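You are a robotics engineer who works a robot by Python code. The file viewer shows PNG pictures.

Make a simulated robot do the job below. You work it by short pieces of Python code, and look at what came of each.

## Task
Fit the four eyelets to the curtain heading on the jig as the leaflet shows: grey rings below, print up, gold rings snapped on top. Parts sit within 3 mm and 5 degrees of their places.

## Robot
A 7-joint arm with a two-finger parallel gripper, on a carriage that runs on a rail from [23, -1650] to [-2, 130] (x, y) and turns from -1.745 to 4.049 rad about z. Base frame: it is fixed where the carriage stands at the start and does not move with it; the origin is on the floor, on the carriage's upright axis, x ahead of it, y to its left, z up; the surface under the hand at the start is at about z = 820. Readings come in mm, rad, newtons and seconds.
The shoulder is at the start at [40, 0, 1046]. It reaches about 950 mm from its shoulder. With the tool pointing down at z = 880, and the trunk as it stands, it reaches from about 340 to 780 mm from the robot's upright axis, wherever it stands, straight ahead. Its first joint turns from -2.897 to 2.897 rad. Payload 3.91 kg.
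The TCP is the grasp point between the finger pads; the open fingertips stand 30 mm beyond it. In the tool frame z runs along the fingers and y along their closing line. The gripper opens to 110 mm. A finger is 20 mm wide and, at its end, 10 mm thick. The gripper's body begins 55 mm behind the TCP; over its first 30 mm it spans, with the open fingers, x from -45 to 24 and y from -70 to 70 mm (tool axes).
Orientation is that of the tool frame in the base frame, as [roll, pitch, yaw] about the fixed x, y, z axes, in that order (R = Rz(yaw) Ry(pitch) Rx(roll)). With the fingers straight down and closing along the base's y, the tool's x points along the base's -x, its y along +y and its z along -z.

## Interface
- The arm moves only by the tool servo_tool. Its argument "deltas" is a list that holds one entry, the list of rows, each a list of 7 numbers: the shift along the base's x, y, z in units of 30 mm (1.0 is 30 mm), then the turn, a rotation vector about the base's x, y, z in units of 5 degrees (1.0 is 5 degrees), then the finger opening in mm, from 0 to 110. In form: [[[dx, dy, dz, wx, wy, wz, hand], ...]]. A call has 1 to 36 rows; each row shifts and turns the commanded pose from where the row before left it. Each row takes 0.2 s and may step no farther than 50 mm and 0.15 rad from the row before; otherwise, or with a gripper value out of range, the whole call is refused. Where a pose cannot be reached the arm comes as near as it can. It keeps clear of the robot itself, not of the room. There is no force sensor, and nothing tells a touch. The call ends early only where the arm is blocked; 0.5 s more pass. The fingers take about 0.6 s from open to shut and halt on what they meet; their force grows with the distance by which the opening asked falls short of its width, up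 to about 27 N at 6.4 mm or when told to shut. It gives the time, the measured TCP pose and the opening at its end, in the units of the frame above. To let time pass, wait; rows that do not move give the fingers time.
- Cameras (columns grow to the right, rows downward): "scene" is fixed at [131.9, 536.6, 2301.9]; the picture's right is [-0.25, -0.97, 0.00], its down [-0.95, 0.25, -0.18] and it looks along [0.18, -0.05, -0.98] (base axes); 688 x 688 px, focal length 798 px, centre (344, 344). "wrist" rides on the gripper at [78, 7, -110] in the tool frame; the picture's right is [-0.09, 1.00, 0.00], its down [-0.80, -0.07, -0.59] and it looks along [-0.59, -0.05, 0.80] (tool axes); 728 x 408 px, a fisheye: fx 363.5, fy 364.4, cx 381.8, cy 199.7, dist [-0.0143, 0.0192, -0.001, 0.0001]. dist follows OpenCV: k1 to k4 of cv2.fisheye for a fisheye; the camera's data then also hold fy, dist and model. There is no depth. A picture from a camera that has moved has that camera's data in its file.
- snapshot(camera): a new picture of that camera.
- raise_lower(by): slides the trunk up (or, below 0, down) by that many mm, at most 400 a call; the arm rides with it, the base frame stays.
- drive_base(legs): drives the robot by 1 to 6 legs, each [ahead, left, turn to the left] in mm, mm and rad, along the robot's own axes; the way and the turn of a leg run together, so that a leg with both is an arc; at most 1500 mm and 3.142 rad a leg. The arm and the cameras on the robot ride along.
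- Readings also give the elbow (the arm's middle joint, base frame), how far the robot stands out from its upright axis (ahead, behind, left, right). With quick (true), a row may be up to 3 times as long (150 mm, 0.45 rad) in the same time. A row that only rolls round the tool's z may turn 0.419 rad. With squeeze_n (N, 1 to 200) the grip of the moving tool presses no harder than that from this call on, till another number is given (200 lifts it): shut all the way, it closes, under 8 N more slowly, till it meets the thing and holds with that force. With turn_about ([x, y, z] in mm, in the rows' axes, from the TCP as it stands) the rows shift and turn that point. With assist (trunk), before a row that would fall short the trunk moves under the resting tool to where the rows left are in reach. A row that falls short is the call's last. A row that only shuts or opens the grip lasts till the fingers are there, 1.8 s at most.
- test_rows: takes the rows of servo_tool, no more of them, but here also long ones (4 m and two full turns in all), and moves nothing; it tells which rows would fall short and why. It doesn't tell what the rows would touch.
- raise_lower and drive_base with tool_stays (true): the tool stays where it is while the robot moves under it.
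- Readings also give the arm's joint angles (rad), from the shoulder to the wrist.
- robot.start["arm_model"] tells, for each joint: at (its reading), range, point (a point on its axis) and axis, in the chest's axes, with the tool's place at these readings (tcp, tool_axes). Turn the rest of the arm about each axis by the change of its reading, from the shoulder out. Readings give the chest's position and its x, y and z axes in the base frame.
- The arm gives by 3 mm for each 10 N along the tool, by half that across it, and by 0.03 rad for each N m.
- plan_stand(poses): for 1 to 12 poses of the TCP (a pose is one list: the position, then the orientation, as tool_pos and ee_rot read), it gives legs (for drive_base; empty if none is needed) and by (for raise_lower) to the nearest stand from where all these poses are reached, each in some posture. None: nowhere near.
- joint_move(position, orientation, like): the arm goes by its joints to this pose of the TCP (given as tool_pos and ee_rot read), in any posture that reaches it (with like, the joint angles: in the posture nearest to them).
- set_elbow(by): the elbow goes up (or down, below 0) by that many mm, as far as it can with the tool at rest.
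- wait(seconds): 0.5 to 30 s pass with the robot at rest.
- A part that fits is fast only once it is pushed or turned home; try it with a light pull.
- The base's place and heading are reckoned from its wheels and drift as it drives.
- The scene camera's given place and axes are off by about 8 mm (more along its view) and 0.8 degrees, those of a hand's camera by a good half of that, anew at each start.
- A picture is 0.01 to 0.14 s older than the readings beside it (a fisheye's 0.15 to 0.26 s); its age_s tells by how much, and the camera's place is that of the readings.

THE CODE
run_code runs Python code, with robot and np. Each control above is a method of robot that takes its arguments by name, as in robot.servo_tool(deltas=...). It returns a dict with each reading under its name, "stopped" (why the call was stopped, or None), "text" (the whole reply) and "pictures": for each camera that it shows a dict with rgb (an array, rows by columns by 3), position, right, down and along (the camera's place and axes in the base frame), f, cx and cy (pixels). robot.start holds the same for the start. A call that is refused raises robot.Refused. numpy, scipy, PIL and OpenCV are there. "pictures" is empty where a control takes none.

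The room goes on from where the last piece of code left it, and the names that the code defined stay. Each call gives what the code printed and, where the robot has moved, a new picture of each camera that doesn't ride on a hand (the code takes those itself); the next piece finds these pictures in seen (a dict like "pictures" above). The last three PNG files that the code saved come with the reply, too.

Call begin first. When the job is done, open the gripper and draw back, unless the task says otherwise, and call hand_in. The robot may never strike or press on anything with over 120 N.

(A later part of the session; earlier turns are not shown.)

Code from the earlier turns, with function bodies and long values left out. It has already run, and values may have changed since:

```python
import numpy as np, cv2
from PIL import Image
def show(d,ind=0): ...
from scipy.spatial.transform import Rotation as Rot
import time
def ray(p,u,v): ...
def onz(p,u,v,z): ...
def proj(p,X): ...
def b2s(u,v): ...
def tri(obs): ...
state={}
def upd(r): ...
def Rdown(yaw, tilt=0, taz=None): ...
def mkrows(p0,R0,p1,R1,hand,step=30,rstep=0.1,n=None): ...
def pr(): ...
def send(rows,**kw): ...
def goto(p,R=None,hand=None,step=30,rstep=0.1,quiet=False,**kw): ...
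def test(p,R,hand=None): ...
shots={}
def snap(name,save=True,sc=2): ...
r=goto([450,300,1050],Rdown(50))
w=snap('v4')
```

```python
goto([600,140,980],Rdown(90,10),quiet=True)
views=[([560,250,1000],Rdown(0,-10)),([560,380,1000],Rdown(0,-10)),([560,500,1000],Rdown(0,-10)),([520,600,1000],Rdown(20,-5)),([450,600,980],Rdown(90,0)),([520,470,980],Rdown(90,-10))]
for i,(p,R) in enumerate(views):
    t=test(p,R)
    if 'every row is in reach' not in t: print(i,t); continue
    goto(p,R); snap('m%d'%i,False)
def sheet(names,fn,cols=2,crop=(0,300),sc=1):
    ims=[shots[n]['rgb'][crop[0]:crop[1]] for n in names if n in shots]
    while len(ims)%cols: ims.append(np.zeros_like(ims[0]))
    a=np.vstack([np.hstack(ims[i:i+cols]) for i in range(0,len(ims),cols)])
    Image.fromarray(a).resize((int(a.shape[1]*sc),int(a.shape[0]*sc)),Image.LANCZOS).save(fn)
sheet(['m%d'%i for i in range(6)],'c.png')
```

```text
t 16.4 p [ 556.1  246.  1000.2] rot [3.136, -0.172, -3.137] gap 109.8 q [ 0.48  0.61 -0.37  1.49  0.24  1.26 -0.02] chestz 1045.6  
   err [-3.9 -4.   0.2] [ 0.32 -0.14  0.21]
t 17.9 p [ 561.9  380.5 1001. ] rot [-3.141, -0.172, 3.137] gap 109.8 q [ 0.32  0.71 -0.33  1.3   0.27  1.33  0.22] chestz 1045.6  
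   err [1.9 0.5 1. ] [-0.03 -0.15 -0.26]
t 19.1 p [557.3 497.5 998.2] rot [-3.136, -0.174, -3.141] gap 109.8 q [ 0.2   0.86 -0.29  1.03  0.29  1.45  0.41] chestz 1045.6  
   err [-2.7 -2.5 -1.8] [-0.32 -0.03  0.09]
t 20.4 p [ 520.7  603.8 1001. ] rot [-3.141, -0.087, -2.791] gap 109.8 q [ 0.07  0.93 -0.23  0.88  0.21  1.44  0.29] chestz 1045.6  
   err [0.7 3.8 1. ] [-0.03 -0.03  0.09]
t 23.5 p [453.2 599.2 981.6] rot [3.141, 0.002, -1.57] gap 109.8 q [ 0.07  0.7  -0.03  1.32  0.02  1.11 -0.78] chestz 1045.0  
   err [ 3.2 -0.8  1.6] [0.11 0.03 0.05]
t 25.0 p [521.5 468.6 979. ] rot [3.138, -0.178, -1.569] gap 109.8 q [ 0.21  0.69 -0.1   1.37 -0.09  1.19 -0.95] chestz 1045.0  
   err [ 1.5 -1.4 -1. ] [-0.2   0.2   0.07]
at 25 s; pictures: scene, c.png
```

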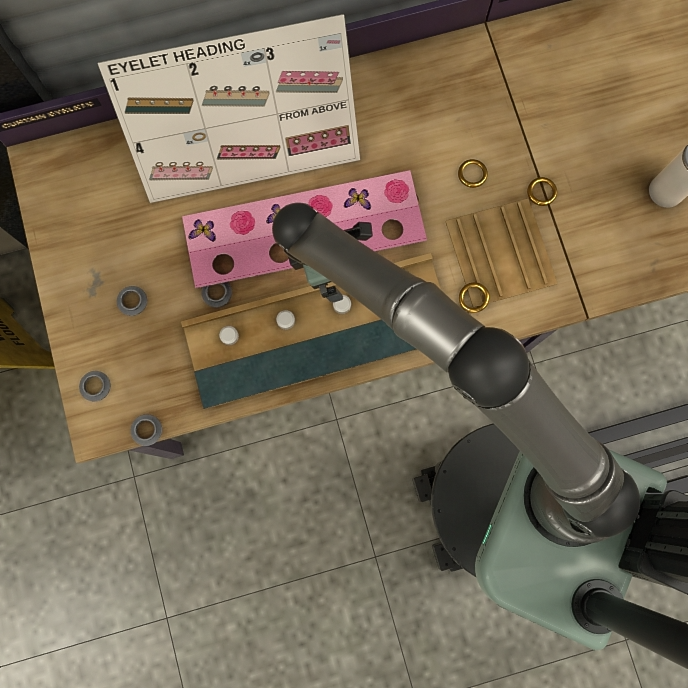

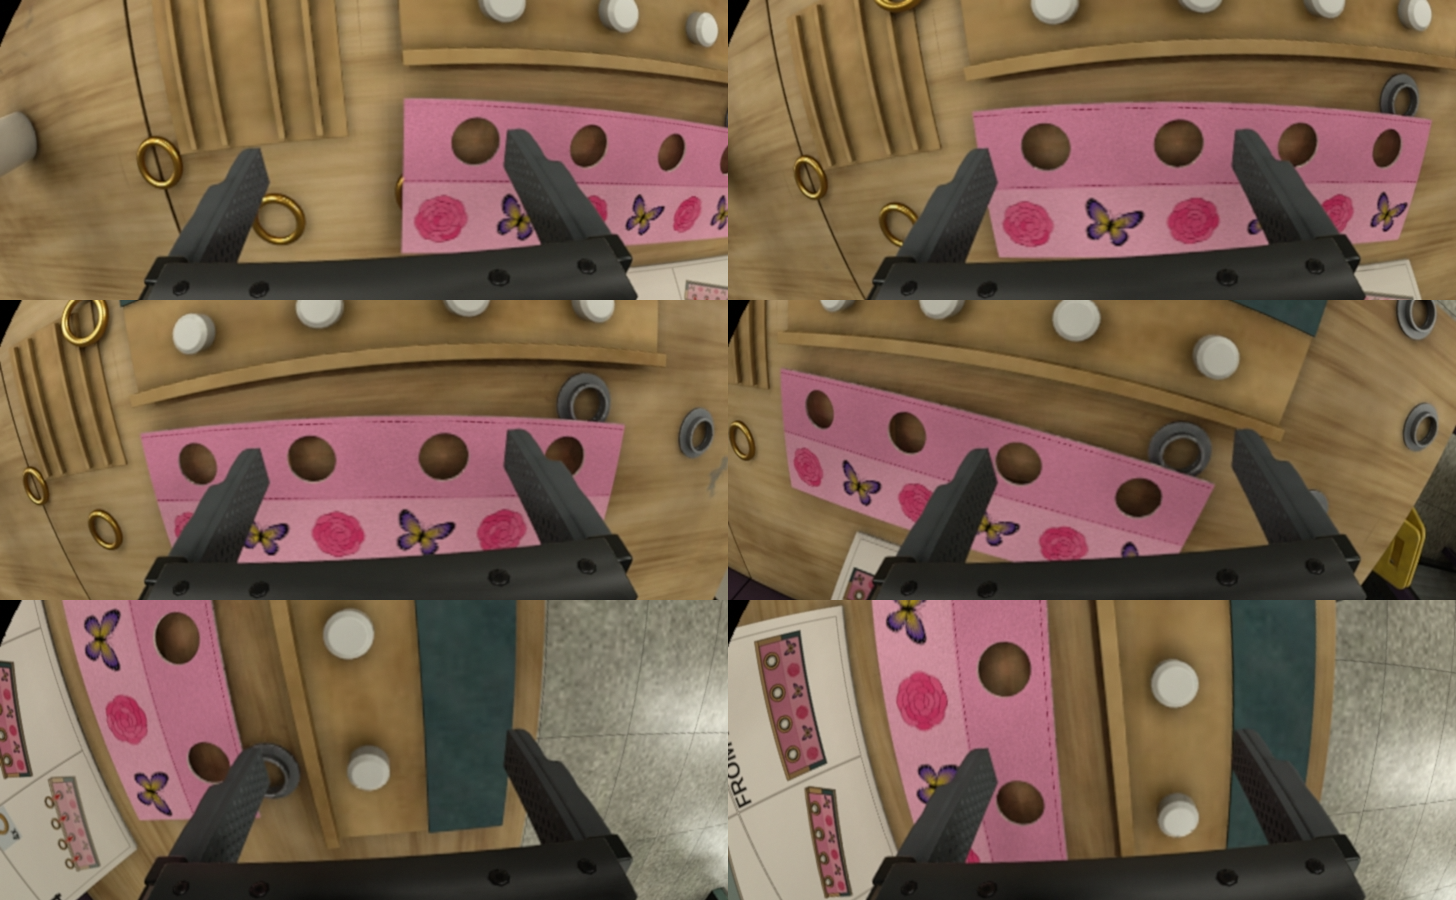

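```python
for k in range(3):
    send([[0,0,0,0,0,0,110]]*2); pr()
for k in range(3):
    send([[0,0,1/30,0,0,0,110]]); pr()
views=[([450,470,1000],Rdown(150,0)),([440,400,960],Rdown(175,0)),([470,480,1000],Rdown(0,-5)),([480,430,960],Rdown(-45,0)),([500,400,1000],Rdown(-80,-10)),([480,340,940],Rdown(0,0))]
for i,(p,R) in enumerate(views):
    if i==2: goto([460,450,1000],Rdown(80,0),quiet=True)
    t=test(p,R)
    if 'every row is in reach' not in t: print(i,t); continue
    goto(p,R); snap('n%d'%i,False)
sheet(['n%d'%i for i in range(6)],'c.png')
```

```text
t 25.4 p [521.6 468.4 979. ] rot [3.138, -0.18, -1.569] gap 109.8 q [ 0.21  0.69 -0.1   1.37 -0.09  1.19 -0.95] chestz 1045.0  
t 25.9 p [521.6 468.4 979. ] rot [3.138, -0.18, -1.569] gap 109.8 q [ 0.21  0.69 -0.1   1.37 -0.09  1.19 -0.94] chestz 1045.0  
t 26.4 p [521.5 468.5 979. ] rot [3.138, -0.178, -1.569] gap 109.8 q [ 0.21  0.69 -0.1   1.37 -0.09  1.19 -0.94] chestz 1045.0  
t 27.0 p [521.  469.  981.1] rot [3.14, -0.176, -1.569] gap 109.8 q [ 0.21  0.69 -0.1   1.37 -0.09  1.19 -0.94] chestz 1045.0  
t 27.4 p [520.5 469.4 979.5] rot [3.14, -0.178, -1.569] gap 109.8 q [ 0.21  0.69 -0.1   1.36 -0.09  1.19 -0.94] chestz 1045.0  
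t 28.1 p [518.2 468.5 982.4] rot [3.14, -0.176, -1.566] gap 109.8 q [ 0.21  0.68 -0.1   1.37 -0.09  1.19 -0.94] chestz 1045.0  
t 30.7 p [451.9 470.4 999.9] rot [3.135, 0.0, -0.526] gap 109.8 q [ 0.4   0.48  0.2   1.67 -0.11  1.01 -1.9 ] chestz 1045.0  
   err [ 1.9  0.4 -0.1] [-0.33  0.19 -0.14]
t 32.1 p [439.4 402.  959.8] rot [-3.137, -0.002, -0.087] gap 109.8 q [ 0.58  0.43  0.28  1.89 -0.15  0.84 -2.4 ] chestz 1045.0  
   err [-0.6  2.  -0.2] [ 0.25 -0.14  0.02]
t 39.1 p [469.5 479.6 997.5] rot [-3.139, -0.092, -3.139] gap 109.8 q [ 0.04  0.59 -0.34  1.52  0.26  1.16  0.43] chestz 1045.0  
   err [-0.5 -0.4 -2.5] [-0.15  0.27  0.16]
t 41.2 p [480.1 430.2 961.8] rot [-3.138, 0.003, 2.36] gap 109.8 q [-0.05  0.58 -0.54  1.7   0.35  0.96  1.05] chestz 1045.0  
   err [0.1 0.2 1.8] [-0.27  0.02  0.22]
t 43.0 p [ 501.6  399.9 1001.5] rot [3.138, -0.173, 1.743] gap 109.8 q [ 0.02  0.54 -0.62  1.68  0.55  1.05  1.42] chestz 1045.0  
   err [ 1.6 -0.1  1.5] [-0.05 -0.21 -0.17]
t 46.5 p [479.1 340.4 938.4] rot [-3.141, -0.001, 3.141] gap 109.8 q [ 0.21  0.5  -0.37  1.87  0.24  0.82  0.18] chestz 1045.0  
   err [-0.9  0.4 -1.6] [-0.03  0.06 -0.03]
at 46 s; pictures: scene, c.png
```

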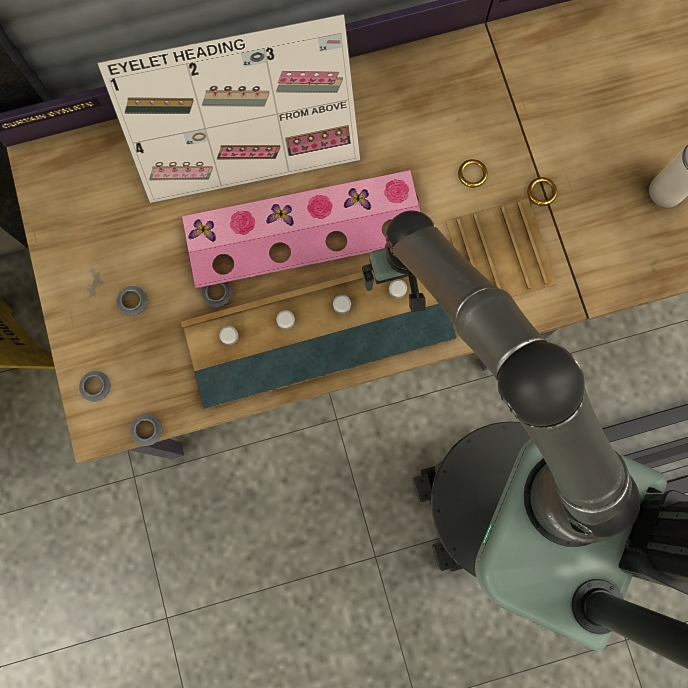

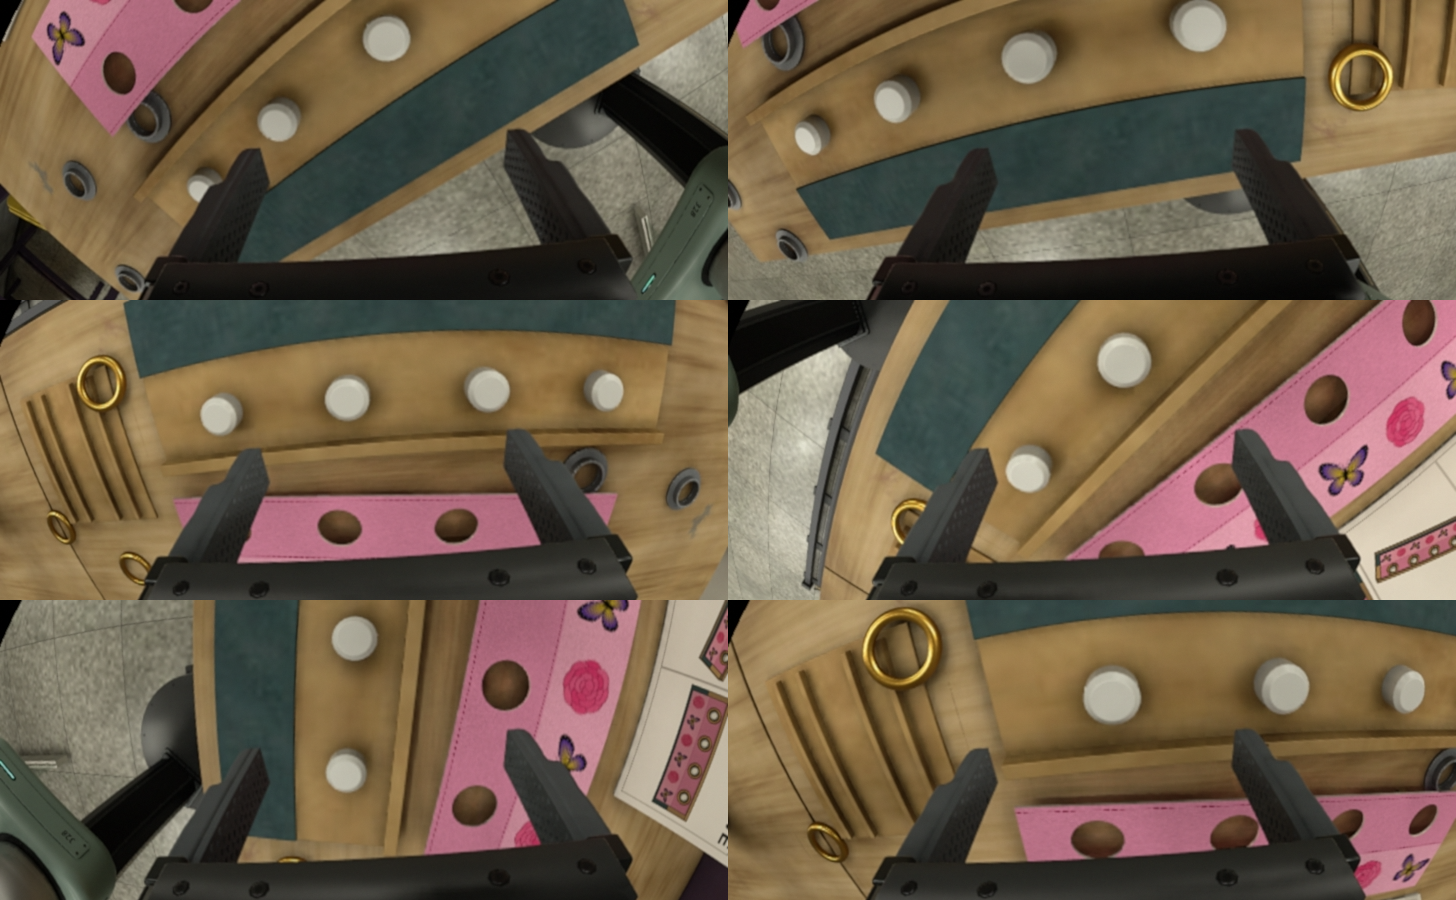

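```python
from scipy.optimize import least_squares
from scipy.ndimage import map_coordinates, gaussian_filter
def axes(p): return np.array([p['right'],p['down'],p['along']]).T
for n,w in list(shots.items())[:6]:
    Rt=w['tR'].as_matrix(); print(n,Rt.T@(w['position']-w['tp']),np.round((Rt.T@axes(w)).T.ravel(),4).tolist())
print(tri([(shots['m0'],475,141),(shots['m1'],1046-728,146),(shots['m2'],198,163),(shots['m3'],819-728,109),(shots['v1'],297,165),(shots['v3'],403,200)]))
print(tri([(shots['m1'],1386-728,147),(shots['m3'],1138-728,197),(shots['n0'],119,73),(shots['v0'],343,244)]))
print(tri([(shots['m0'],404,98),(shots['m1'],973-728,114),(shots['m2'],141,135),(shots['v2'],441,202),(shots['v3'],452,171),(shots['v4'],481,168)]))
print(tri([(shots['m0'],401,252),(shots['v2'],290,207),(shots['v4'],285,182)]))
print('peg4',tri([(shots['n2'],218,116),(shots['n3'],1028-728,172),(shots['n4'],346,173),(shots['n5'],1112-728,98),(shots['n1'],1199-728,25)]))
print('peg1',tri([(shots['n2'],607,92),(shots['m3'],1218-728,58),(shots['m4'],369,172),(shots['n1'],807-728,137)]))
# static mask of the gripper at gap 110
st=np.stack([shots[n]['rgb'].astype(float) for n in shots])
mx=st[:,:,:,0].max(0)
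gm=(mx<110); gm[270:]=True
gm=cv2.dilate(gm.astype(np.uint8),np.ones((9,9),np.uint8))>0
Image.fromarray((gm*255).astype(np.uint8)).save('c.png')
```

```text
v0 [  78.54    7.24 -108.53] [-0.0881, 0.9961, -0.0005, -0.8008, -0.0711, -0.5947, -0.5924, -0.052, 0.8039]
v1 [  78.84    7.3  -108.16] [-0.0895, 0.996, 0.0034, -0.801, -0.0699, -0.5944, -0.5919, -0.0559, 0.8041]
v2 [  77.91    7.02 -109.61] [-0.0882, 0.9961, 0.0025, -0.8011, -0.0696, -0.5944, -0.5919, -0.0544, 0.8042]
v3 [  77.06    7.7  -108.5 ] [-0.0885, 0.9961, -0.0021, -0.8016, -0.0725, -0.5933, -0.5912, -0.0507, 0.805]
v4 [  79.59    7.57 -109.67] [-0.0893, 0.996, 0.0035, -0.8012, -0.0697, -0.5945, -0.5919, -0.0558, 0.8041]
m0 [  77.22    6.78 -109.87] [-0.0902, 0.9959, -0.0001, -0.7999, -0.0725, -0.5957, -0.5933, -0.0537, 0.8031]
(array([590.94, 320.7 , 838.91]), [array([ 2.5, -1.9]), array([-2.7,  0.8]), array([-1.4,  1.2]), array([-1.9, -0.9]), array([2.9, 2.8]), array([-2.3, -4. ])])
(array([606.42, 648.91, 841.39]), [array([ 0.7, -1.8]), array([-2.7, -1.4]), array([-3.7, -2.6]), array([ 1.6, -0.2])])
(array([553.89, 263.06, 839.27]), [array([1.6, 0.8]), array([-2.1, -1.1]), array([-1.1, -0.1]), array([0.7, 2.6]), array([-3.6, -2.7]), array([ 1.4, -0.9])])
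(array([696.07, 250.98, 841.33]), [array([0.7, 0.7]), array([ 1.2, -1. ]), array([-0.8,  0.8])])
peg4 (array([474.32, 340.91, 844.72]), [array([-1.1,  1.6]), array([-0.4,  0.6]), array([-1. , -0.7]), array([-0.5, -2.4]), array([-2.1, -1.7])])
peg1 (array([469.97, 672.13, 844.54]), [array([ 1.8, -4.8]), array([-1.9, -3.2]), array([-1.9, -2.4]), array([-5. , -2.9])])
at 46 s; pictures: c.png
```

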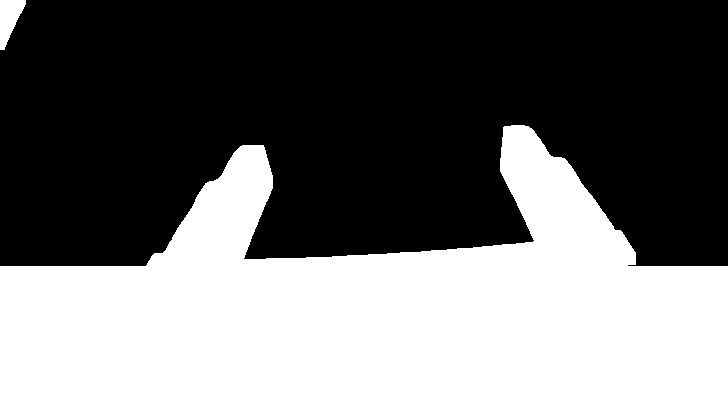

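```python
def cam_adj(p,he,dv=None):
    A=axes(p); U,_,Vt=np.linalg.svd(A); A=U@Vt
    pos=np.array(p['position'],float)+A@he[3:6]; A=A@Rot.from_rotvec(he[:3]).as_matrix()
    if dv is not None:
        pos=pos+dv[3:]; A=Rot.from_rotvec(dv[:3]).as_matrix()@A
    q=dict(p); q['position']=pos; q['right'],q['down'],q['along']=A.T
    return q
def rot2(a): return np.array([[np.cos(a),-np.sin(a)],[np.sin(a),np.cos(a)]])
def head_model(h,n=24):
    # h: x,y,z,yaw, L,W, pitch, holeoff(from centre, along local x), rad, tiltx, tilty
    x,y,z,a,L,W,pt,ho,rad,tx,ty=h
    P=[];N=[]
    for k in range(4):
        for t in np.linspace(0,2*np.pi,n,endpoint=False):
            P.append([ho+rad*np.cos(t),(k-1.5)*pt+rad*np.sin(t)]);N.append([-np.cos(t),-np.sin(t)])
    for s_ in (-1,1):
        for t in np.linspace(-.48,.48,40): P.append([s_*W/2,t*L]);N.append([s_,0])
        for t in np.linspace(-.44,.44,16): P.append([t*W,s_*L/2]);N.append([0,s_])
    P=np.array(P);N=np.array(N,float)
    Z=z+tx*P[:,0]+ty*P[:,1]
    return np.c_[P@rot2(a).T+[x,y],Z],np.c_[N@rot2(a).T,0*Z]
def rect_model(h):
    x,y,z,a,L,W=h;P=[];N=[]
    for s_ in (-1,1):
        for t in np.linspace(-.48,.48,40): P.append([s_*W/2,t*L]);N.append([s_,0])
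        for t in np.linspace(-.4,.4,10): P.append([t*W,s_*L/2]);N.append([0,s_])
    P=np.array(P);N=np.array(N,float)
    return np.c_[P@rot2(a).T+[x,y],z+0*P[:,0]],np.c_[N@rot2(a).T,0*P[:,0]]
def f_pink(im):
    im=im.astype(float); return (im[...,2]-im[...,1])+0.45*(im[...,0]-im[...,1])
def f_teal(im):
    im=im.astype(float); return (im[...,2]-im[...,0])*0.5+(im[...,1]-im[...,0])*0.5
def find_edges(cam,F,P,N,rng,mask,thr):
    uv=proj(cam,P); un=proj(cam,P+N*0.5)-uv
    T=np.cross(N,[0,0,1.]); ut=proj(cam,P+T*0.5)-uv
    nn=np.c_[-ut[:,1],ut[:,0]]; nn/=np.linalg.norm(nn,axis=1)[:,None]+1e-9; nn*=np.sign((nn*un).sum(1))[:,None]
    ss=np.arange(-rng-1,rng+1.01,0.25)
    X=uv[:,None,:]+ss[None,:,None]*nn[:,None,:]
    H,Wd=F.shape
    ok=(X[...,0].min(1)>1)&(X[...,0].max(1)<Wd-2)&(X[...,1].min(1)>1)&(X[...,1].max(1)<H-2)
    V=map_coordinates(F,[X[...,1],X[...,0]],order=1,mode='nearest')
    if mask is not None: ok&=map_coordinates(mask.astype(float),[X[...,1],X[...,0]],order=0,mode='nearest').max(1)<0.5
    G=-(V[:,8:]-V[:,:-8])/2; sg=ss[4:-4]
    G=gaussian_filter(G,(0,2))
    i=G.argmax(1); g=G.max(1); ok&=(g>thr)&(i>0)&(i<len(sg)-1)
    i=np.clip(i,1,len(sg)-2); ar=np.arange(len(i)); a,b,c=G[ar,i-1],G[ar,i],G[ar,i+1]
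    s_=sg[i]+0.25*0.5*(a-c)/np.minimum(a-2*b+c,-1e-9)
    return np.where(ok)[0],(uv+s_[:,None]*nn)[ok],nn[ok]
names=[n for n in shots if n not in('v4',)]
FP={n:f_pink(shots[n]['rgb']) for n in names}; FT={n:f_teal(shots[n]['rgb']) for n in names}
he=np.zeros(6); hp=np.array([632.,483,840,-0.047,440,140,110,-33,20,0,0]); tp=np.array([385.,505,832,0.02,480,72]); dv={n:np.zeros(6) for n in names}
def overlay(n,sets,cam=None,sc=2):
    cam=cam or cam_adj(shots[n],he,dv.get(n)); im=cv2.resize(shots[n]['rgb'],None,fx=sc,fy=sc,interpolation=cv2.INTER_CUBIC)
    for P in sets:
        for u,v in proj(cam,P):
            if 0<=u<728 and 0<=v<408: cv2.circle(im,(int(round((u+.5)*sc-.5)),int(round((v+.5)*sc-.5))),1,(0,255,0),-1)
    return im
Image.fromarray(np.vstack([overlay(n,[head_model(hp)[0],rect_model(tp)[0]])[:560] for n in('m1','n1','m4')])).save('c.png')
```

```text
at 46 s; pictures: c.png
```

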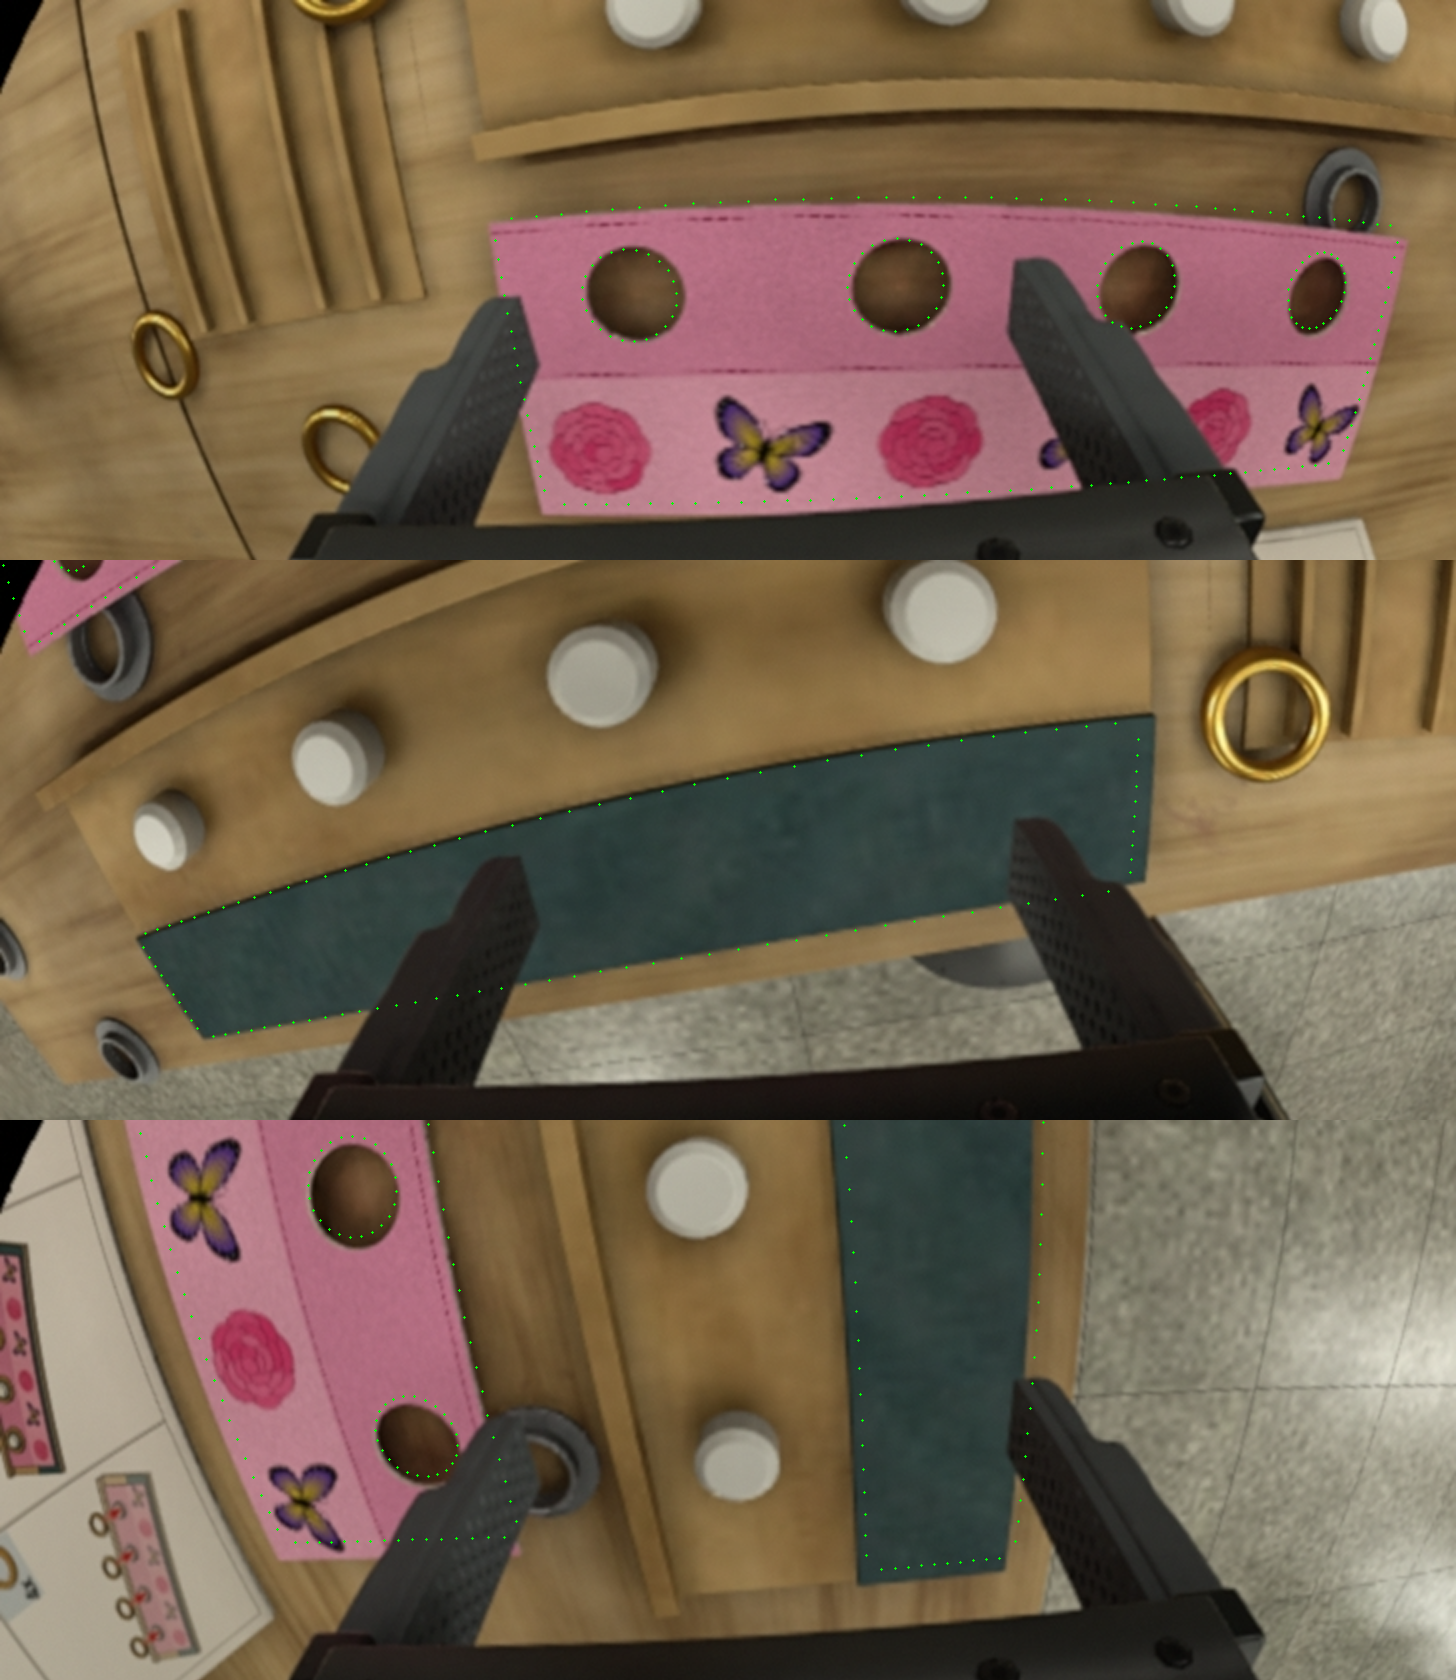

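```python
hp=np.array([634.,485,840,-0.047,450,142,110,-35,20,0,0]); tp=np.array([386.,505,832,0.02,490,74])
def run_ba(rng,sp=0.7,sr=0.002):
    global he,hp,tp,dv
    obs=[]
    PH,NH=head_model(hp); PT,NT=rect_model(tp)
    for n in names:
        cam=cam_adj(shots[n],he,dv[n])
        i,uv,nn=find_edges(cam,FP[n],PH,NH,rng,gm,4); obs.append((n,0,i,uv,nn))
        i,uv,nn=find_edges(cam,FT[n],PT,NT,rng,gm,4)
        # drop felt edges whose side face is seen
        vis=((cam['position']-PT[i])*NT[i]).sum(1)<5
        obs.append((n,1,i[vis],uv[vis],nn[vis]))
    def unpack(x): return x[:6],x[6:17],x[17:23],{n:x[23+6*k:29+6*k] for k,n in enumerate(names)}
    def res(x):
        he_,hp_,tp_,dv_=unpack(x); M=[head_model(hp_)[0],rect_model(tp_)[0]]; out=[]
        cams={n:cam_adj(shots[n],he_,dv_[n]) for n in names}
        for n,m,i,uv,nn in obs:
            if len(i):
                e=((proj(cams[n],M[m][i])-uv)*nn).sum(1)/0.5
                out.append(np.sign(e)*np.sqrt(np.log1p(e**2)))
        pri=[he_[:3]/0.01,he_[3:]/5]+[np.r_[dv_[n][:3]/sr,dv_[n][3:]/sp] for n in names]
        return np.concatenate(out+pri)
    x0=np.r_[he,hp,tp,np.concatenate([dv[n] for n in names])]
    sc=np.r_[[.01]*3,[1]*3,1,1,1,.01,1,1,1,1,1,.01,.01,1,1,1,.01,1,1,np.tile([.01]*3+[1]*3,len(names))]
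    sol=least_squares(res,x0,x_scale=sc,max_nfev=25)
    he,hp,tp,dv=unpack(sol.x)
    C=np.linalg.pinv(sol.jac.T@sol.jac); sd=np.sqrt(np.diag(C))
    print('n',len(sol.fun),'rms',np.sqrt(np.mean(sol.fun**2)),'he',np.degrees(he[:3]),he[3:],'sd',np.degrees(sd[:3]),sd[3:6]); print(np.round(hp,4).tolist(),np.round(tp,4).tolist(),sd[6:9])
t0=time.time()
for rng in (7,4,2.5): run_ba(rng); print(time.time()-t0)
for n in names:
    w=shots[n]; cp=w['tp']+w['tR'].apply([78,7,-109.3])-w['position']
    print(n,dv[n][:3]*1000,dv[n][3:],'reading-camera',cp)
```

```text
n 1892 rms 0.6458807983158317 he [ 0.13  0.15 -0.25] [-0.92  0.83 -3.68] sd [0.05 0.05 0.07] [0.29 0.9  1.3 ]
[637.2221, 483.0307, 841.9865, -0.0511, 452.6019, 145.9959, 110.5622, -37.5003, 20.7465, 0.0029, 0.0014] [388.7551, 505.5087, 832.9052, 0.0155, 493.3342, 73.5511] [0.39 0.33 1.31]
8.734259843826294
n 2070 rms 0.5741923694694584 he [ 0.1   0.12 -0.24] [-0.81  0.67 -3.56] sd [0.05 0.05 0.07] [0.27 0.86 1.27]
[637.2267, 482.9051, 841.9174, -0.0526, 452.4773, 145.7874, 110.5068, -37.4336, 20.881, 0.0041, 0.001] [389.0848, 505.5974, 833.3023, 0.0139, 492.5758, 72.9799] [0.38 0.32 1.28]
17.388112545013428
n 2108 rms 0.5719319829901754 he [ 0.11  0.12 -0.24] [-0.8   0.64 -3.48] sd [0.05 0.05 0.07] [0.27 0.86 1.27]
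[637.2052, 482.8961, 841.8265, -0.0526, 452.4659, 145.7572, 110.5052, -37.4211, 20.8831, 0.0041, 0.001] [389.0831, 505.5955, 833.2209, 0.0139, 492.5573, 72.9818] [0.38 0.32 1.28]
21.519439697265625
v0 [1.17 0.44 0.75] [-1.2   0.08  0.6 ] reading-camera [0.53 0.27 0.77]
v1 [5.32 1.14 3.32] [-1.41  1.32  2.07] reading-camera [0.78 0.45 1.14]
v2 [ 2.31  3.93 -1.8 ] [-0.35  0.69  0.34] reading-camera [ 0.03 -0.09 -0.31]
v3 [-8.62 -1.34 -1.48] [ 1.07 -0.13  0.82] reading-camera [ 0.7  -1.23  0.11]
m0 [-3.6  -1.18 17.63] [ 0.43 -0.1  -0.22] reading-camera [-0.86  0.22 -0.43]
m1 [-1.45 -1.14  1.22] [ 0.29 -2.07 -0.21] reading-camera [ 0.59 -0.27  0.23]
m2 [-0.58  0.03  1.67] [ 0.25 -1.16 -0.36] reading-camera [-0.51 -0.42 -0.39]
m3 [-2.39  2.86 -5.75] [ 0.88 -0.32  0.08] reading-camera [1.01 1.01 1.06]
m4 [-1.15  3.21 -8.69] [ 0.17 -0.38 -1.22] reading-camera [ 0.93  0.18 -0.15]
m5 [ 3.53 -0.3  -1.36] [-1.71  0.02 -0.4 ] reading-camera [ 0.9  -1.62 -0.29]
n0 [ -0.14  -1.93 -11.77] [ 0.3  -0.32 -0.01] reading-camera [1.   0.91 0.24]
n1 [ -0.33  -0.52 -14.68] [1.08 0.87 0.39] reading-camera [1.94 1.07 0.72]
n2 [-0.23 -4.37 11.4 ] [-0.62 -0.04 -0.04] reading-camera [-0.85 -0.69 -0.71]
n3 [ 0.61  1.16 11.83] [-0.1   0.77  0.37] reading-camera [0.51 0.02 0.14]
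n4 [-1.23  1.07  6.17] [ 0.15  0.4  -1.35] reading-camera [ 0.27  0.69 -0.28]
n5 [ 3.71  0.66 -7.58] [ 0.76  0.38 -0.84] reading-camera [ 0.91  0.51 -0.43]
at 46 s; pictures: none, as the robot has not moved
```

```python
def fit_view(n,rngs=(6,3),prior=True):
    w=shots[n]; d=np.zeros(6); PH,NH=head_model(hp); PT,NT=rect_model(tp); fp=f_pink(w['rgb']); ft=f_teal(w['rgb'])
    for rng in rngs:
        cam=cam_adj(w,he,d)
        i,uv,nn=find_edges(cam,fp,PH,NH,rng,gm,4); j,uv2,nn2=find_edges(cam,ft,PT,NT,rng,gm,4)
        vis=((cam['position']-PT[j])*NT[j]).sum(1)<5
        P=np.r_[PH[i],PT[j[vis]]]; uv=np.r_[uv,uv2[vis]]; nn=np.r_[nn,nn2[vis]]
        def res(x):
            e=((proj(cam_adj(w,he,x),P)-uv)*nn).sum(1)/0.5
            return np.r_[np.sign(e)*np.sqrt(np.log1p(e**2)),x[:3]/0.01,x[3:]/3]
        d=least_squares(res,d,x_scale=[.01]*3+[1]*3).x
    return d
for k,(p,R) in enumerate([([530,450,1000],Rdown(40,0)),([530,450,1000],Rdown(0,0))]):
    goto(p,R); a=snap('t%da'%k,False); upd(robot.wait(seconds=1)); pr(); b=snap('t%db'%k,False)
    for n in('t%da'%k,'t%db'%k):
        d=fit_view(n); print(n,d[:3]*1000,d[3:],shots[n]['position'],shots[n]['right'],shots[n]['age_s'])
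```

```text
t 48.5 p [531.9 447.5 999.6] rot [3.14, -0.005, -2.439] gap 109.8 q [ 0.23  0.61 -0.19  1.44  0.12  1.1  -0.27] chestz 1045.0  
   err [ 1.9 -2.5 -0.4] [-0.11  0.28  0.26]
t 49.5 p [531.8 447.4 999.6] rot [-3.141, 0.0, -2.441] gap 109.8 q [ 0.23  0.61 -0.19  1.44  0.12  1.1  -0.27] chestz 1045.0  
t0a [ 0.46 -2.25 -0.18] [-0.85  0.07 -0.99] [ 466.6  403.9 1109.6] [-0.58  0.82 -0.  ] 0.23
t0b [ 0.99 -2.73 -1.48] [-0.46 -0.22 -0.87] [ 466.4  403.7 1109.5] [-0.58  0.82 -0.  ] 0.234
t 51.5 p [529.5 452.8 999.5] rot [-3.141, -0.003, 3.139] gap 109.8 q [ 0.12  0.64 -0.37  1.44  0.24  1.12  0.36] chestz 1045.6  
   err [-0.5  2.8 -0.5] [-0.03  0.17 -0.15]
t 52.5 p [529.5 452.7 999.6] rot [3.14, -0.003, 3.141] gap 109.8 q [ 0.12  0.64 -0.36  1.44  0.24  1.11  0.36] chestz 1045.6  
t1a [ 1.13 -0.65 40.14] [-0.45 -2.49  0.77] [ 452.   458.8 1108.6] [0.09 1.   0.  ] 0.225
t1b [ 0.84 -1.71  0.14] [-0.69  0.73  0.52] [ 452.   458.5 1108.6] [0.09 1.   0.  ] 0.229
at 52 s; pictures: scene
```

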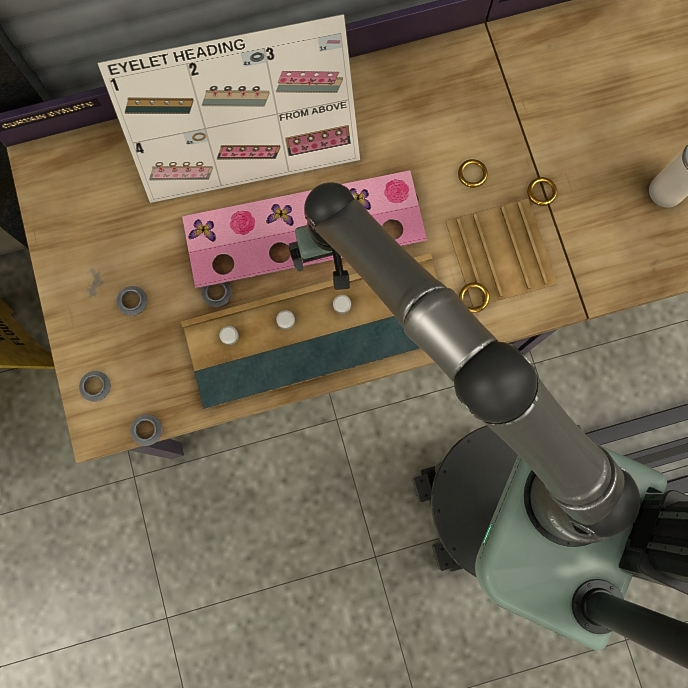

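```python
state['cp']=state['p'].copy(); state['cR']=state['R']; log=[]
def resync(): state['cp']=state['p'].copy(); state['cR']=state['R']
def send(rows,**kw):
    for i in range(0,len(rows),36):
        ch=rows[i:i+36]
        r=upd(robot.servo_tool(deltas=[[list(map(float,x)) for x in ch]],**kw))
        state['hand']=ch[-1][6]
        if r['stopped']: print('STOPPED',r['text']); resync(); return r
        for x in ch:
            state['cp']=state['cp']+30*np.array(x[:3]); state['cR']=Rot.from_rotvec(np.radians(5*np.array(x[3:6])))*state['cR']
    return r
def dev(): return state['p']-state['cp'],(state['R']*state['cR'].inv()).as_rotvec()*1000
def goto(p,R=None,hand=None,step=30,rstep=0.1,quiet=False,**kw):
    if R is None: R=state['cR']
    if hand is None: hand=state['hand']
    r=send(mkrows(state['cp'],state['cR'],p,R,hand,step,rstep),**kw)
    log.append(np.r_[dev()])
    if not quiet: print('t %.1f'%r['t'],'p',state['p'],'dev',*dev(),'gap',r['finger_gap'],'q',state['q'],'cz',r['chest position'][2])
    return r
def test(p,R,hand=None):
    rows=mkrows(state['cp'],state['cR'],p,R,state['hand'] if hand is None else hand,50,0.15)[:36]
    return robot.test_rows(deltas=[[list(map(float,x)) for x in rows]])['text']
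def snap(name,save=True,sc=2,wait=0.6):
    if wait: upd(robot.wait(seconds=wait))
    w=robot.snapshot(camera='wrist')['pictures']['wrist']
    w['tp']=state['p'].copy(); w['tR']=state['R']; w['gap']=state['gap']; w['q']=state['q'].copy(); w['cp']=state['cp'].copy(); w['cR']=state['cR']
    shots[name]=w
    if save: Image.fromarray(w['rgb']).resize((728*sc,408*sc),Image.LANCZOS).save(name+'.png')
    return w
views=[([560,330,930],Rdown(0,0)),([560,430,980],Rdown(0,-20)),([500,450,900],Rdown(0,25)),([470,500,1000],Rdown(0,-5)),([520,600,980],Rdown(20,-5)),([500,600,930],Rdown(80,10)),([560,470,930],Rdown(90,-15)),([580,300,900],Rdown(90,25)),
([560,380,960],Rdown(130,0)),([530,450,980],Rdown(170,0)),([480,400,930],Rdown(175,20)),([560,350,1000],Rdown(90,0,)),([560,400,960],Rdown(20,25,110)),([560,400,960],Rdown(-20,25,-110)),([550,450,960],Rdown(-80,0)),([560,480,920],Rdown(-90,20))]
cal=[]
for i,(p,R) in enumerate(views):
    t=test(p,R)
    if 'every row is in reach' not in t: print(i,t); continue
    goto(p,R); snap('c%d'%i,False); cal.append('c%d'%i)
sheet(cal,'c.png',cols=3,sc=0.7)
print(np.mean(log,0),np.std(log,0))
```

```text
t 53.9 p [559.8 331.3 929.5] dev [-0.2  1.3 -0.5] [2.59 5.   1.59] gap 109.8 q [ 0.33  0.67 -0.35  1.59  0.28  0.93  0.11] cz 1045.6
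t 55.8 p [560.6 431.6 981.1] dev [0.6 1.6 1.1] [-3.38 -3.07  1.82] gap 109.8 q [ 0.32  0.89 -0.28  1.05  0.33  1.57  0.29] cz 1045.6
t 58.6 p [501.3 449.5 900.5] dev [ 1.3 -0.5  0.5] [ 2.34 -4.67 -0.49] gap 109.8 q [-0.18  0.63 -0.54  1.91  0.13  0.31  0.56] cz 1045.6
t 60.8 p [ 468.6  501.5 1002.9] dev [-1.4  1.5  2.9] [-0.59  3.73 -1.54] gap 109.8 q [ 0.01  0.61 -0.36  1.47  0.27  1.18  0.46] cz 1045.6
t 62.8 p [520.7 600.2 980.5] dev [0.7 0.2 0.5] [ 0.65 -0.05 -2.52] gap 109.8 q [ 0.05  0.93 -0.26  0.93  0.23  1.39  0.27] cz 1045.6
t 65.9 p [499.3 598.7 930.3] dev [-0.7 -1.3  0.3] [ 1.17 -1.8  -3.95] gap 109.8 q [ 0.17  0.78 -0.01  1.34  0.15  0.88 -0.77] cz 1045.0
t 67.9 p [556.9 471.  929.6] dev [-3.1  1.  -0.4] [0.8  2.51 1.13] gap 109.8 q [ 0.21  0.87 -0.14  1.2  -0.12  1.23 -0.94] cz 1045.0
t 70.4 p [579.6 303.1 898.4] dev [-0.4  3.1 -1.6] [ 2.67 -3.25 -0.73] gap 109.8 q [ 0.96  0.72  0.26  1.64  0.38  0.78 -1.73] cz 1045.0
t 73.3 p [561.5 379.8 960.3] dev [ 1.5 -0.2  0.3] [3.32 0.71 0.66] gap 109.8 q [ 0.61  0.65  0.17  1.5  -0.12  1.01 -1.79] cz 1045.0
t 75.8 p [531.6 449.4 980.9] dev [ 1.6 -0.6  0.9] [ 0.94  1.86 -7.47] gap 109.8 q [ 0.59  0.65  0.34  1.46 -0.23  1.07 -2.28] cz 1045.0
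t 77.8 p [481.6 400.7 930.8] dev [1.6 0.7 0.8] [-1.32  2.06 -2.19] gap 109.8 q [ 0.73  0.73  0.4   1.54 -0.07  1.21 -2.52] cz 1046.0
t 82.1 p [ 560.6  350.1 1001.5] dev [0.6 0.1 1.5] [ 3.98 -4.61 -7.21] gap 109.8 q [ 0.53  0.56 -0.    1.51  0.01  1.06 -1.22] cz 1046.0
t 85.7 p [561.7 400.2 960.4] dev [1.7 0.2 0.4] [-6.83  4.98 -5.46] gap 109.8 q [ 0.56  0.69 -0.06  1.47  0.54  1.09 -0.35] cz 1046.0
t 89.0 p [560.8 400.1 960.5] dev [0.8 0.1 0.5] [-0.1  -5.29 -7.52] gap 109.8 q [ 0.09  0.91 -0.52  1.16  0.08  1.45  0.73] cz 1047.2
t 92.5 p [549.4 450.6 960. ] dev [-0.6  0.6  0. ] [ 2.07 -0.24 -5.33] gap 109.8 q [-0.01  0.78 -0.63  1.41  0.48  1.11  1.59] cz 1047.1
t 94.3 p [562. 481. 921.] dev [2. 1. 1.] [ 0.07  2.44 -3.68] gap 109.8 q [-0.11  1.06 -0.75  1.1   0.34  1.34  1.96] cz 1047.2
[ 0.37  0.55  0.51  0.52  0.02 -2.68] [1.33 1.02 0.94 2.62 3.34 3.15]
at 95 s; pictures: scene, c.png
```

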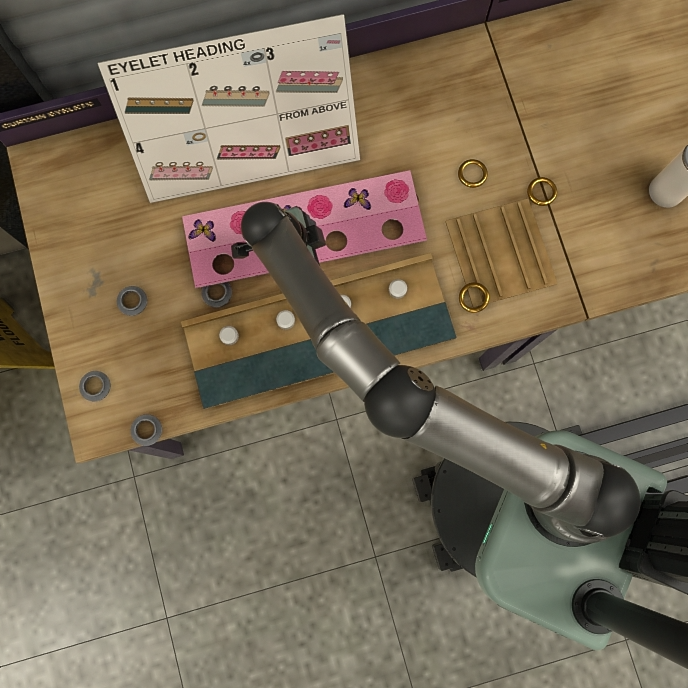

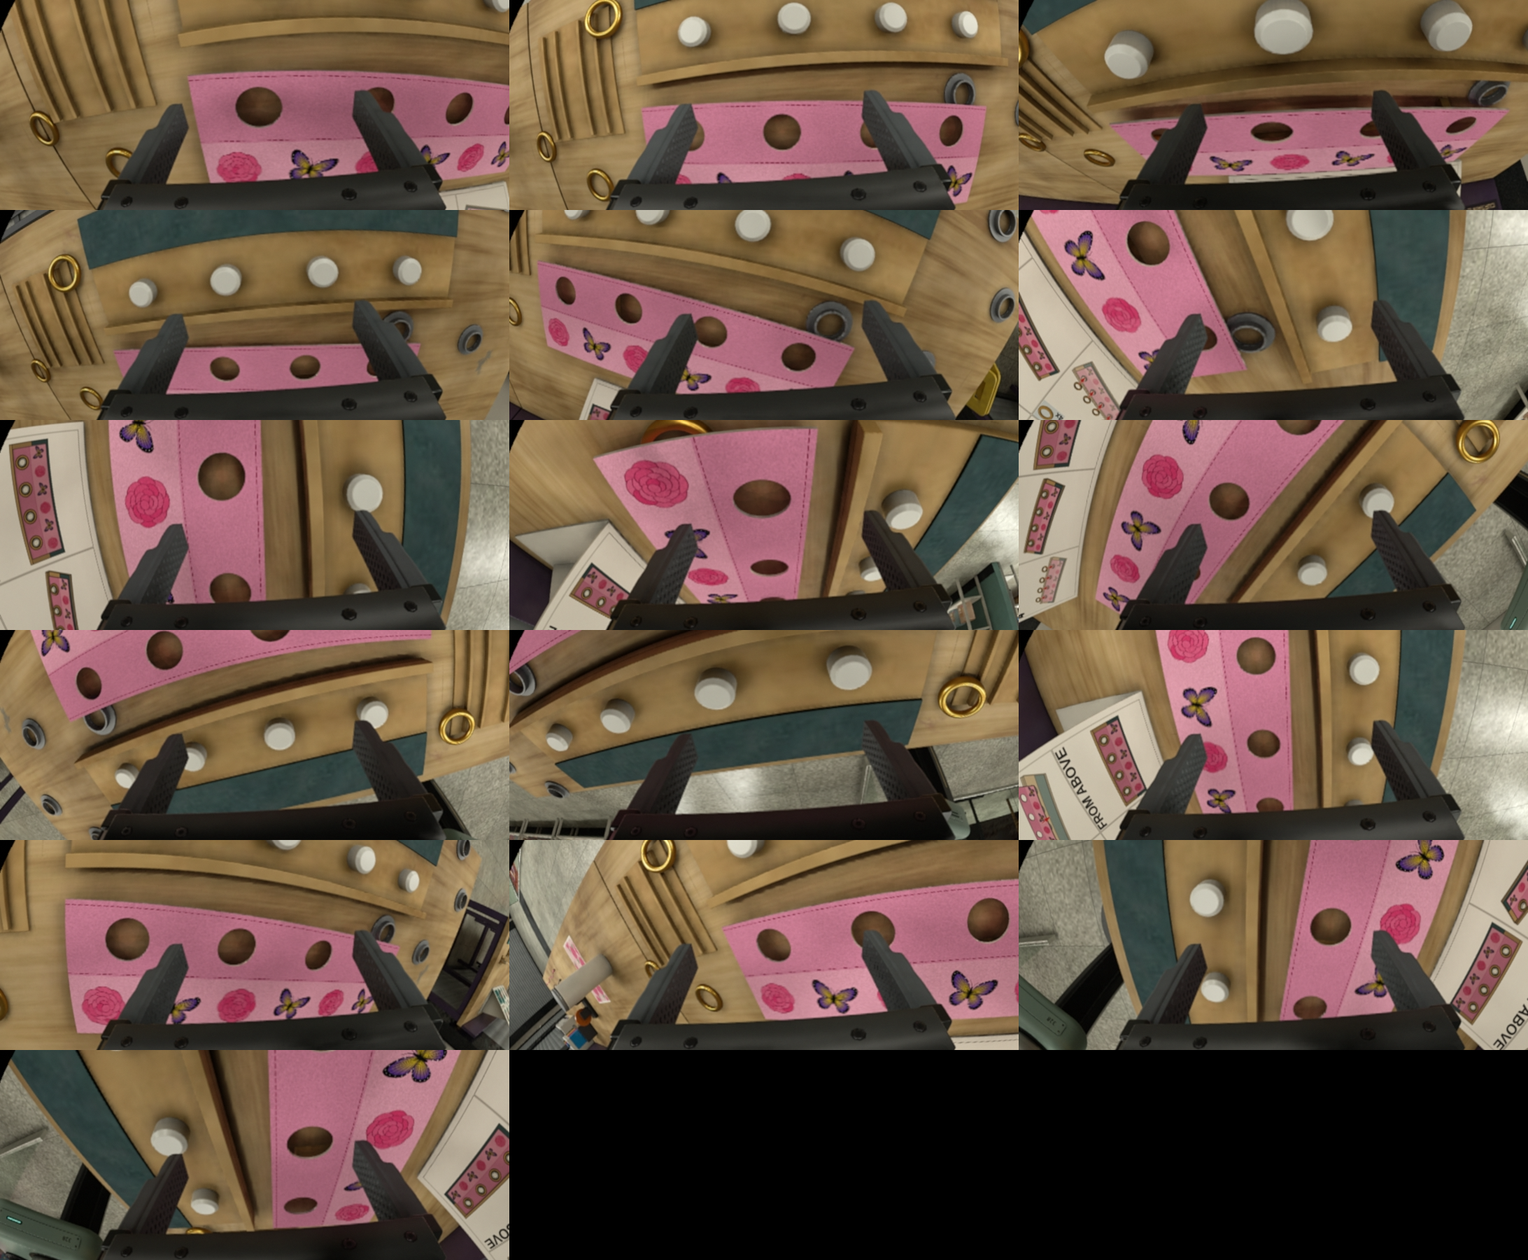

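```python
names=cal+['t0b','t1b']
for n in names: FP[n]=f_pink(shots[n]['rgb']); FT[n]=f_teal(shots[n]['rgb'])
dv={n:np.zeros(6) for n in names}
for rng in (5,2.5): run_ba(rng,0.5,0.0015)
E=[]
for n in cal:
    w=shots[n]; c=cam_adj(w,np.zeros(6),dv[n]); 
    Rc=w['cR'].as_matrix(); Rt=w['tR'].as_matrix()
    e1=Rc.T@(w['position']-w['cp']); e2=Rt.T@(w['position']-w['tp'])
    E.append(np.r_[e1,e2,(Rc.T@axes(w)).T.ravel(),(Rt.T@axes(w)).T.ravel()])
    print(n,dv[n][:3]*1000,dv[n][3:],e1,e2)
E=np.array(E); print(np.round(E.mean(0),4).tolist()); print(np.round(E.std(0),4).tolist())
```

```text
n 2207 rms 0.33122473016258014 he [ 0.03  0.15 -0.23] [-1.   -0.13 -2.68] sd [0.03 0.05 0.05] [0.19 0.4  0.51]
[636.151, 482.1404, 842.1057, -0.0528, 450.3285, 145.2035, 110.0282, -37.2983, 20.8374, 0.0022, 0.0009] [388.8451, 505.0939, 834.2644, 0.0135, 490.5475, 72.7281] [0.23 0.21 0.54]
n 2258 rms 0.32933492666027314 he [ 0.02  0.15 -0.23] [-0.98 -0.18 -2.66] sd [0.03 0.05 0.05] [0.19 0.39 0.51]
[636.1538, 482.136, 842.0711, -0.0529, 450.3503, 145.2147, 110.0347, -37.3039, 20.8564, 0.002, 0.0008] [388.8686, 505.1031, 834.2839, 0.0135, 490.4585, 72.6481] [0.23 0.21 0.54]
c0 [-0.68 -0.45 -0.49] [ 0.64  0.12 -0.42] [  78.5    6.5 -108.9] [  78.64    5.94 -108.87]
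c1 [-0.73 -1.01  1.18] [ 0.59 -0.16 -0.08] [  78.86    8.2  -110.81] [  78.49    6.62 -109.94]
c2 [ 0.21 -1.76  0.02] [-0.21  0.44  0.02] [  78.13    5.6  -108.82] [  78.89    6.2  -109.54]
c3 [ 1.13  0.69 -0.7 ] [0.04 0.46 0.6 ] [  78.57    7.5  -112.08] [  77.38    5.83 -109.52]
c4 [-1.08  0.66 -0.42] [-0.15 -0.1   0.4 ] [  78.09    7.18 -109.31] [  78.63    7.41 -108.57]
c5 [-0.83 -1.06  1.73] [-0.32 -0.07  0.23] [  80.15    7.52 -109.18] [  78.84    6.04 -108.71]
c6 [-0.61  0.04  0.49] [ 0.37 -0.28  0.49] [  76.13   10.2  -109.11] [  77.01    7.47 -109.31]
c7 [-0.82 -1.08  1.31] [-0.11  0.81  0.08] [  78.15    8.   -107.83] [  80.16    6.68 -110.31]
c8 [-0.23  0.88  0.2 ] [-0.17 -0.23  0.1 ] [  77.87    7.38 -110.3 ] [  76.6     8.4  -110.42]
c9 [ 0.82 -0.42 -1.52] [ 0.43  0.79 -0.34] [  78.65   10.1  -111.2 ] [  76.67    8.87 -110.46]
c10 [ 1.16  1.44 -0.17] [0.   0.01 0.38] [  79.55    6.65 -109.51] [  78.23    7.45 -108.29]
c11 [-1.39  0.89  0.86] [-0.69 -0.6  -0.85] [  77.2    7.7 -111.5] [  77.11    6.88 -110.27]
c12 [-0.11 -0.39 -1.52] [ 0.4  -0.31 -0.29] [  77.08    7.56 -111.23] [  79.41    6.79 -110.25]
c13 [ 0.25 -0.21  0.25] [-0.12 -0.1   0.15] [  77.47    7.7  -109.4 ] [  78.22    7.23 -108.97]
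c14 [-0.03  0.43 -0.1 ] [ 0.39 -0.57 -0.66] [  78.59    6.34 -110.7 ] [  78.4     6.22 -110.24]
c15 [ 0.01 -1.56  0.56] [-0.45  0.06 -0.44] [  78.06    8.7  -110.35] [  77.19    6.32 -109.3 ]
[78.1912, 7.6762, -110.0147, 78.1175, 6.8954, -109.5624, -0.0908, 0.9958, 0.0013, -0.8005, -0.0722, -0.5949, -0.5923, -0.0551, 0.8038, -0.0883, 0.9961, 0.0003, -0.8012, -0.0709, -0.5942, -0.5919, -0.0527, 0.8043]
[0.9295, 1.1882, 1.1384, 0.9928, 0.8422, 0.706, 0.0025, 0.0002, 0.0023, 0.0016, 0.0021, 0.0022, 0.0021, 0.0028, 0.0016, 0.0013, 0.0001, 0.0016, 0.001, 0.0013, 0.0013, 0.0013, 0.0015, 0.0009]
at 95 s; pictures: none, as the robot has not moved
```

```python
def crop(n,x0,y0,x1,y1,sc,fn=None,rot=True,gain=1.0):
    a=shots[n]['rgb'][y0:y1,x0:x1]
    if gain!=1: a=np.clip(255*(a/255.)**(1/gain),0,255).astype(np.uint8)
    a=cv2.resize(a,None,fx=sc,fy=sc,interpolation=cv2.INTER_CUBIC)
    if fn: Image.fromarray(a).save(fn)
    return a
crop('c2',60,0,728,260,2.3,'a.png',gain=1.6)
def C(n): return cam_adj(shots[n],he,dv.get(n))
def ortho(cam,x0,x1,y0,y1,z,res=4,img=None):
    # picture: up=+x, left=+y
    xs=np.arange(x1,x0,-1/res); ys=np.arange(y1,y0,-1/res)
    X,Y=np.meshgrid(xs,ys,indexing='ij'); P=np.stack([X,Y,np.full_like(X,z)],-1)
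    uv=proj(cam,P).astype(np.float32)
    return cv2.remap(cam['rgb'] if img is None else img,uv[...,0],uv[...,1],cv2.INTER_CUBIC)
def grid(im,x0,x1,y0,y1,res=4,st=20):
    im=im.copy()
    for x in np.arange(np.ceil(x0/st)*st,x1,st):
        r_=int(round((x1-x)*res)); cv2.line(im,(0,r_),(12,r_),(0,255,255),1); cv2.putText(im,'%d'%x,(14,r_+4),0,0.4,(0,255,255),1)
        for y in np.arange(np.ceil(y0/st)*st,y1,st): cv2.drawMarker(im,(int(round((y1-y)*res)),r_),(0,255,255),cv2.MARKER_CROSS,5,1)
    for y in np.arange(np.ceil(y0/st)*st,y1,st):
        c_=int(round((y1-y)*res)); cv2.putText(im,'%d'%y,(c_-12,12),0,0.4,(0,255,255),1)
    return im
def og(n,x0,x1,y0,y1,z,res=4,st=20): return grid(ortho(C(n),x0,x1,y0,y1,z,res),x0,x1,y0,y1,res,st)
Image.fromarray(np.hstack([og('c4',440,640,600,760,825),og('c5',440,640,600,760,825)])).save('b.png')
crop('c11',0,100,260,408,4,'c.png')
```

```text
at 95 s; pictures: a.png, b.png, c.png
```

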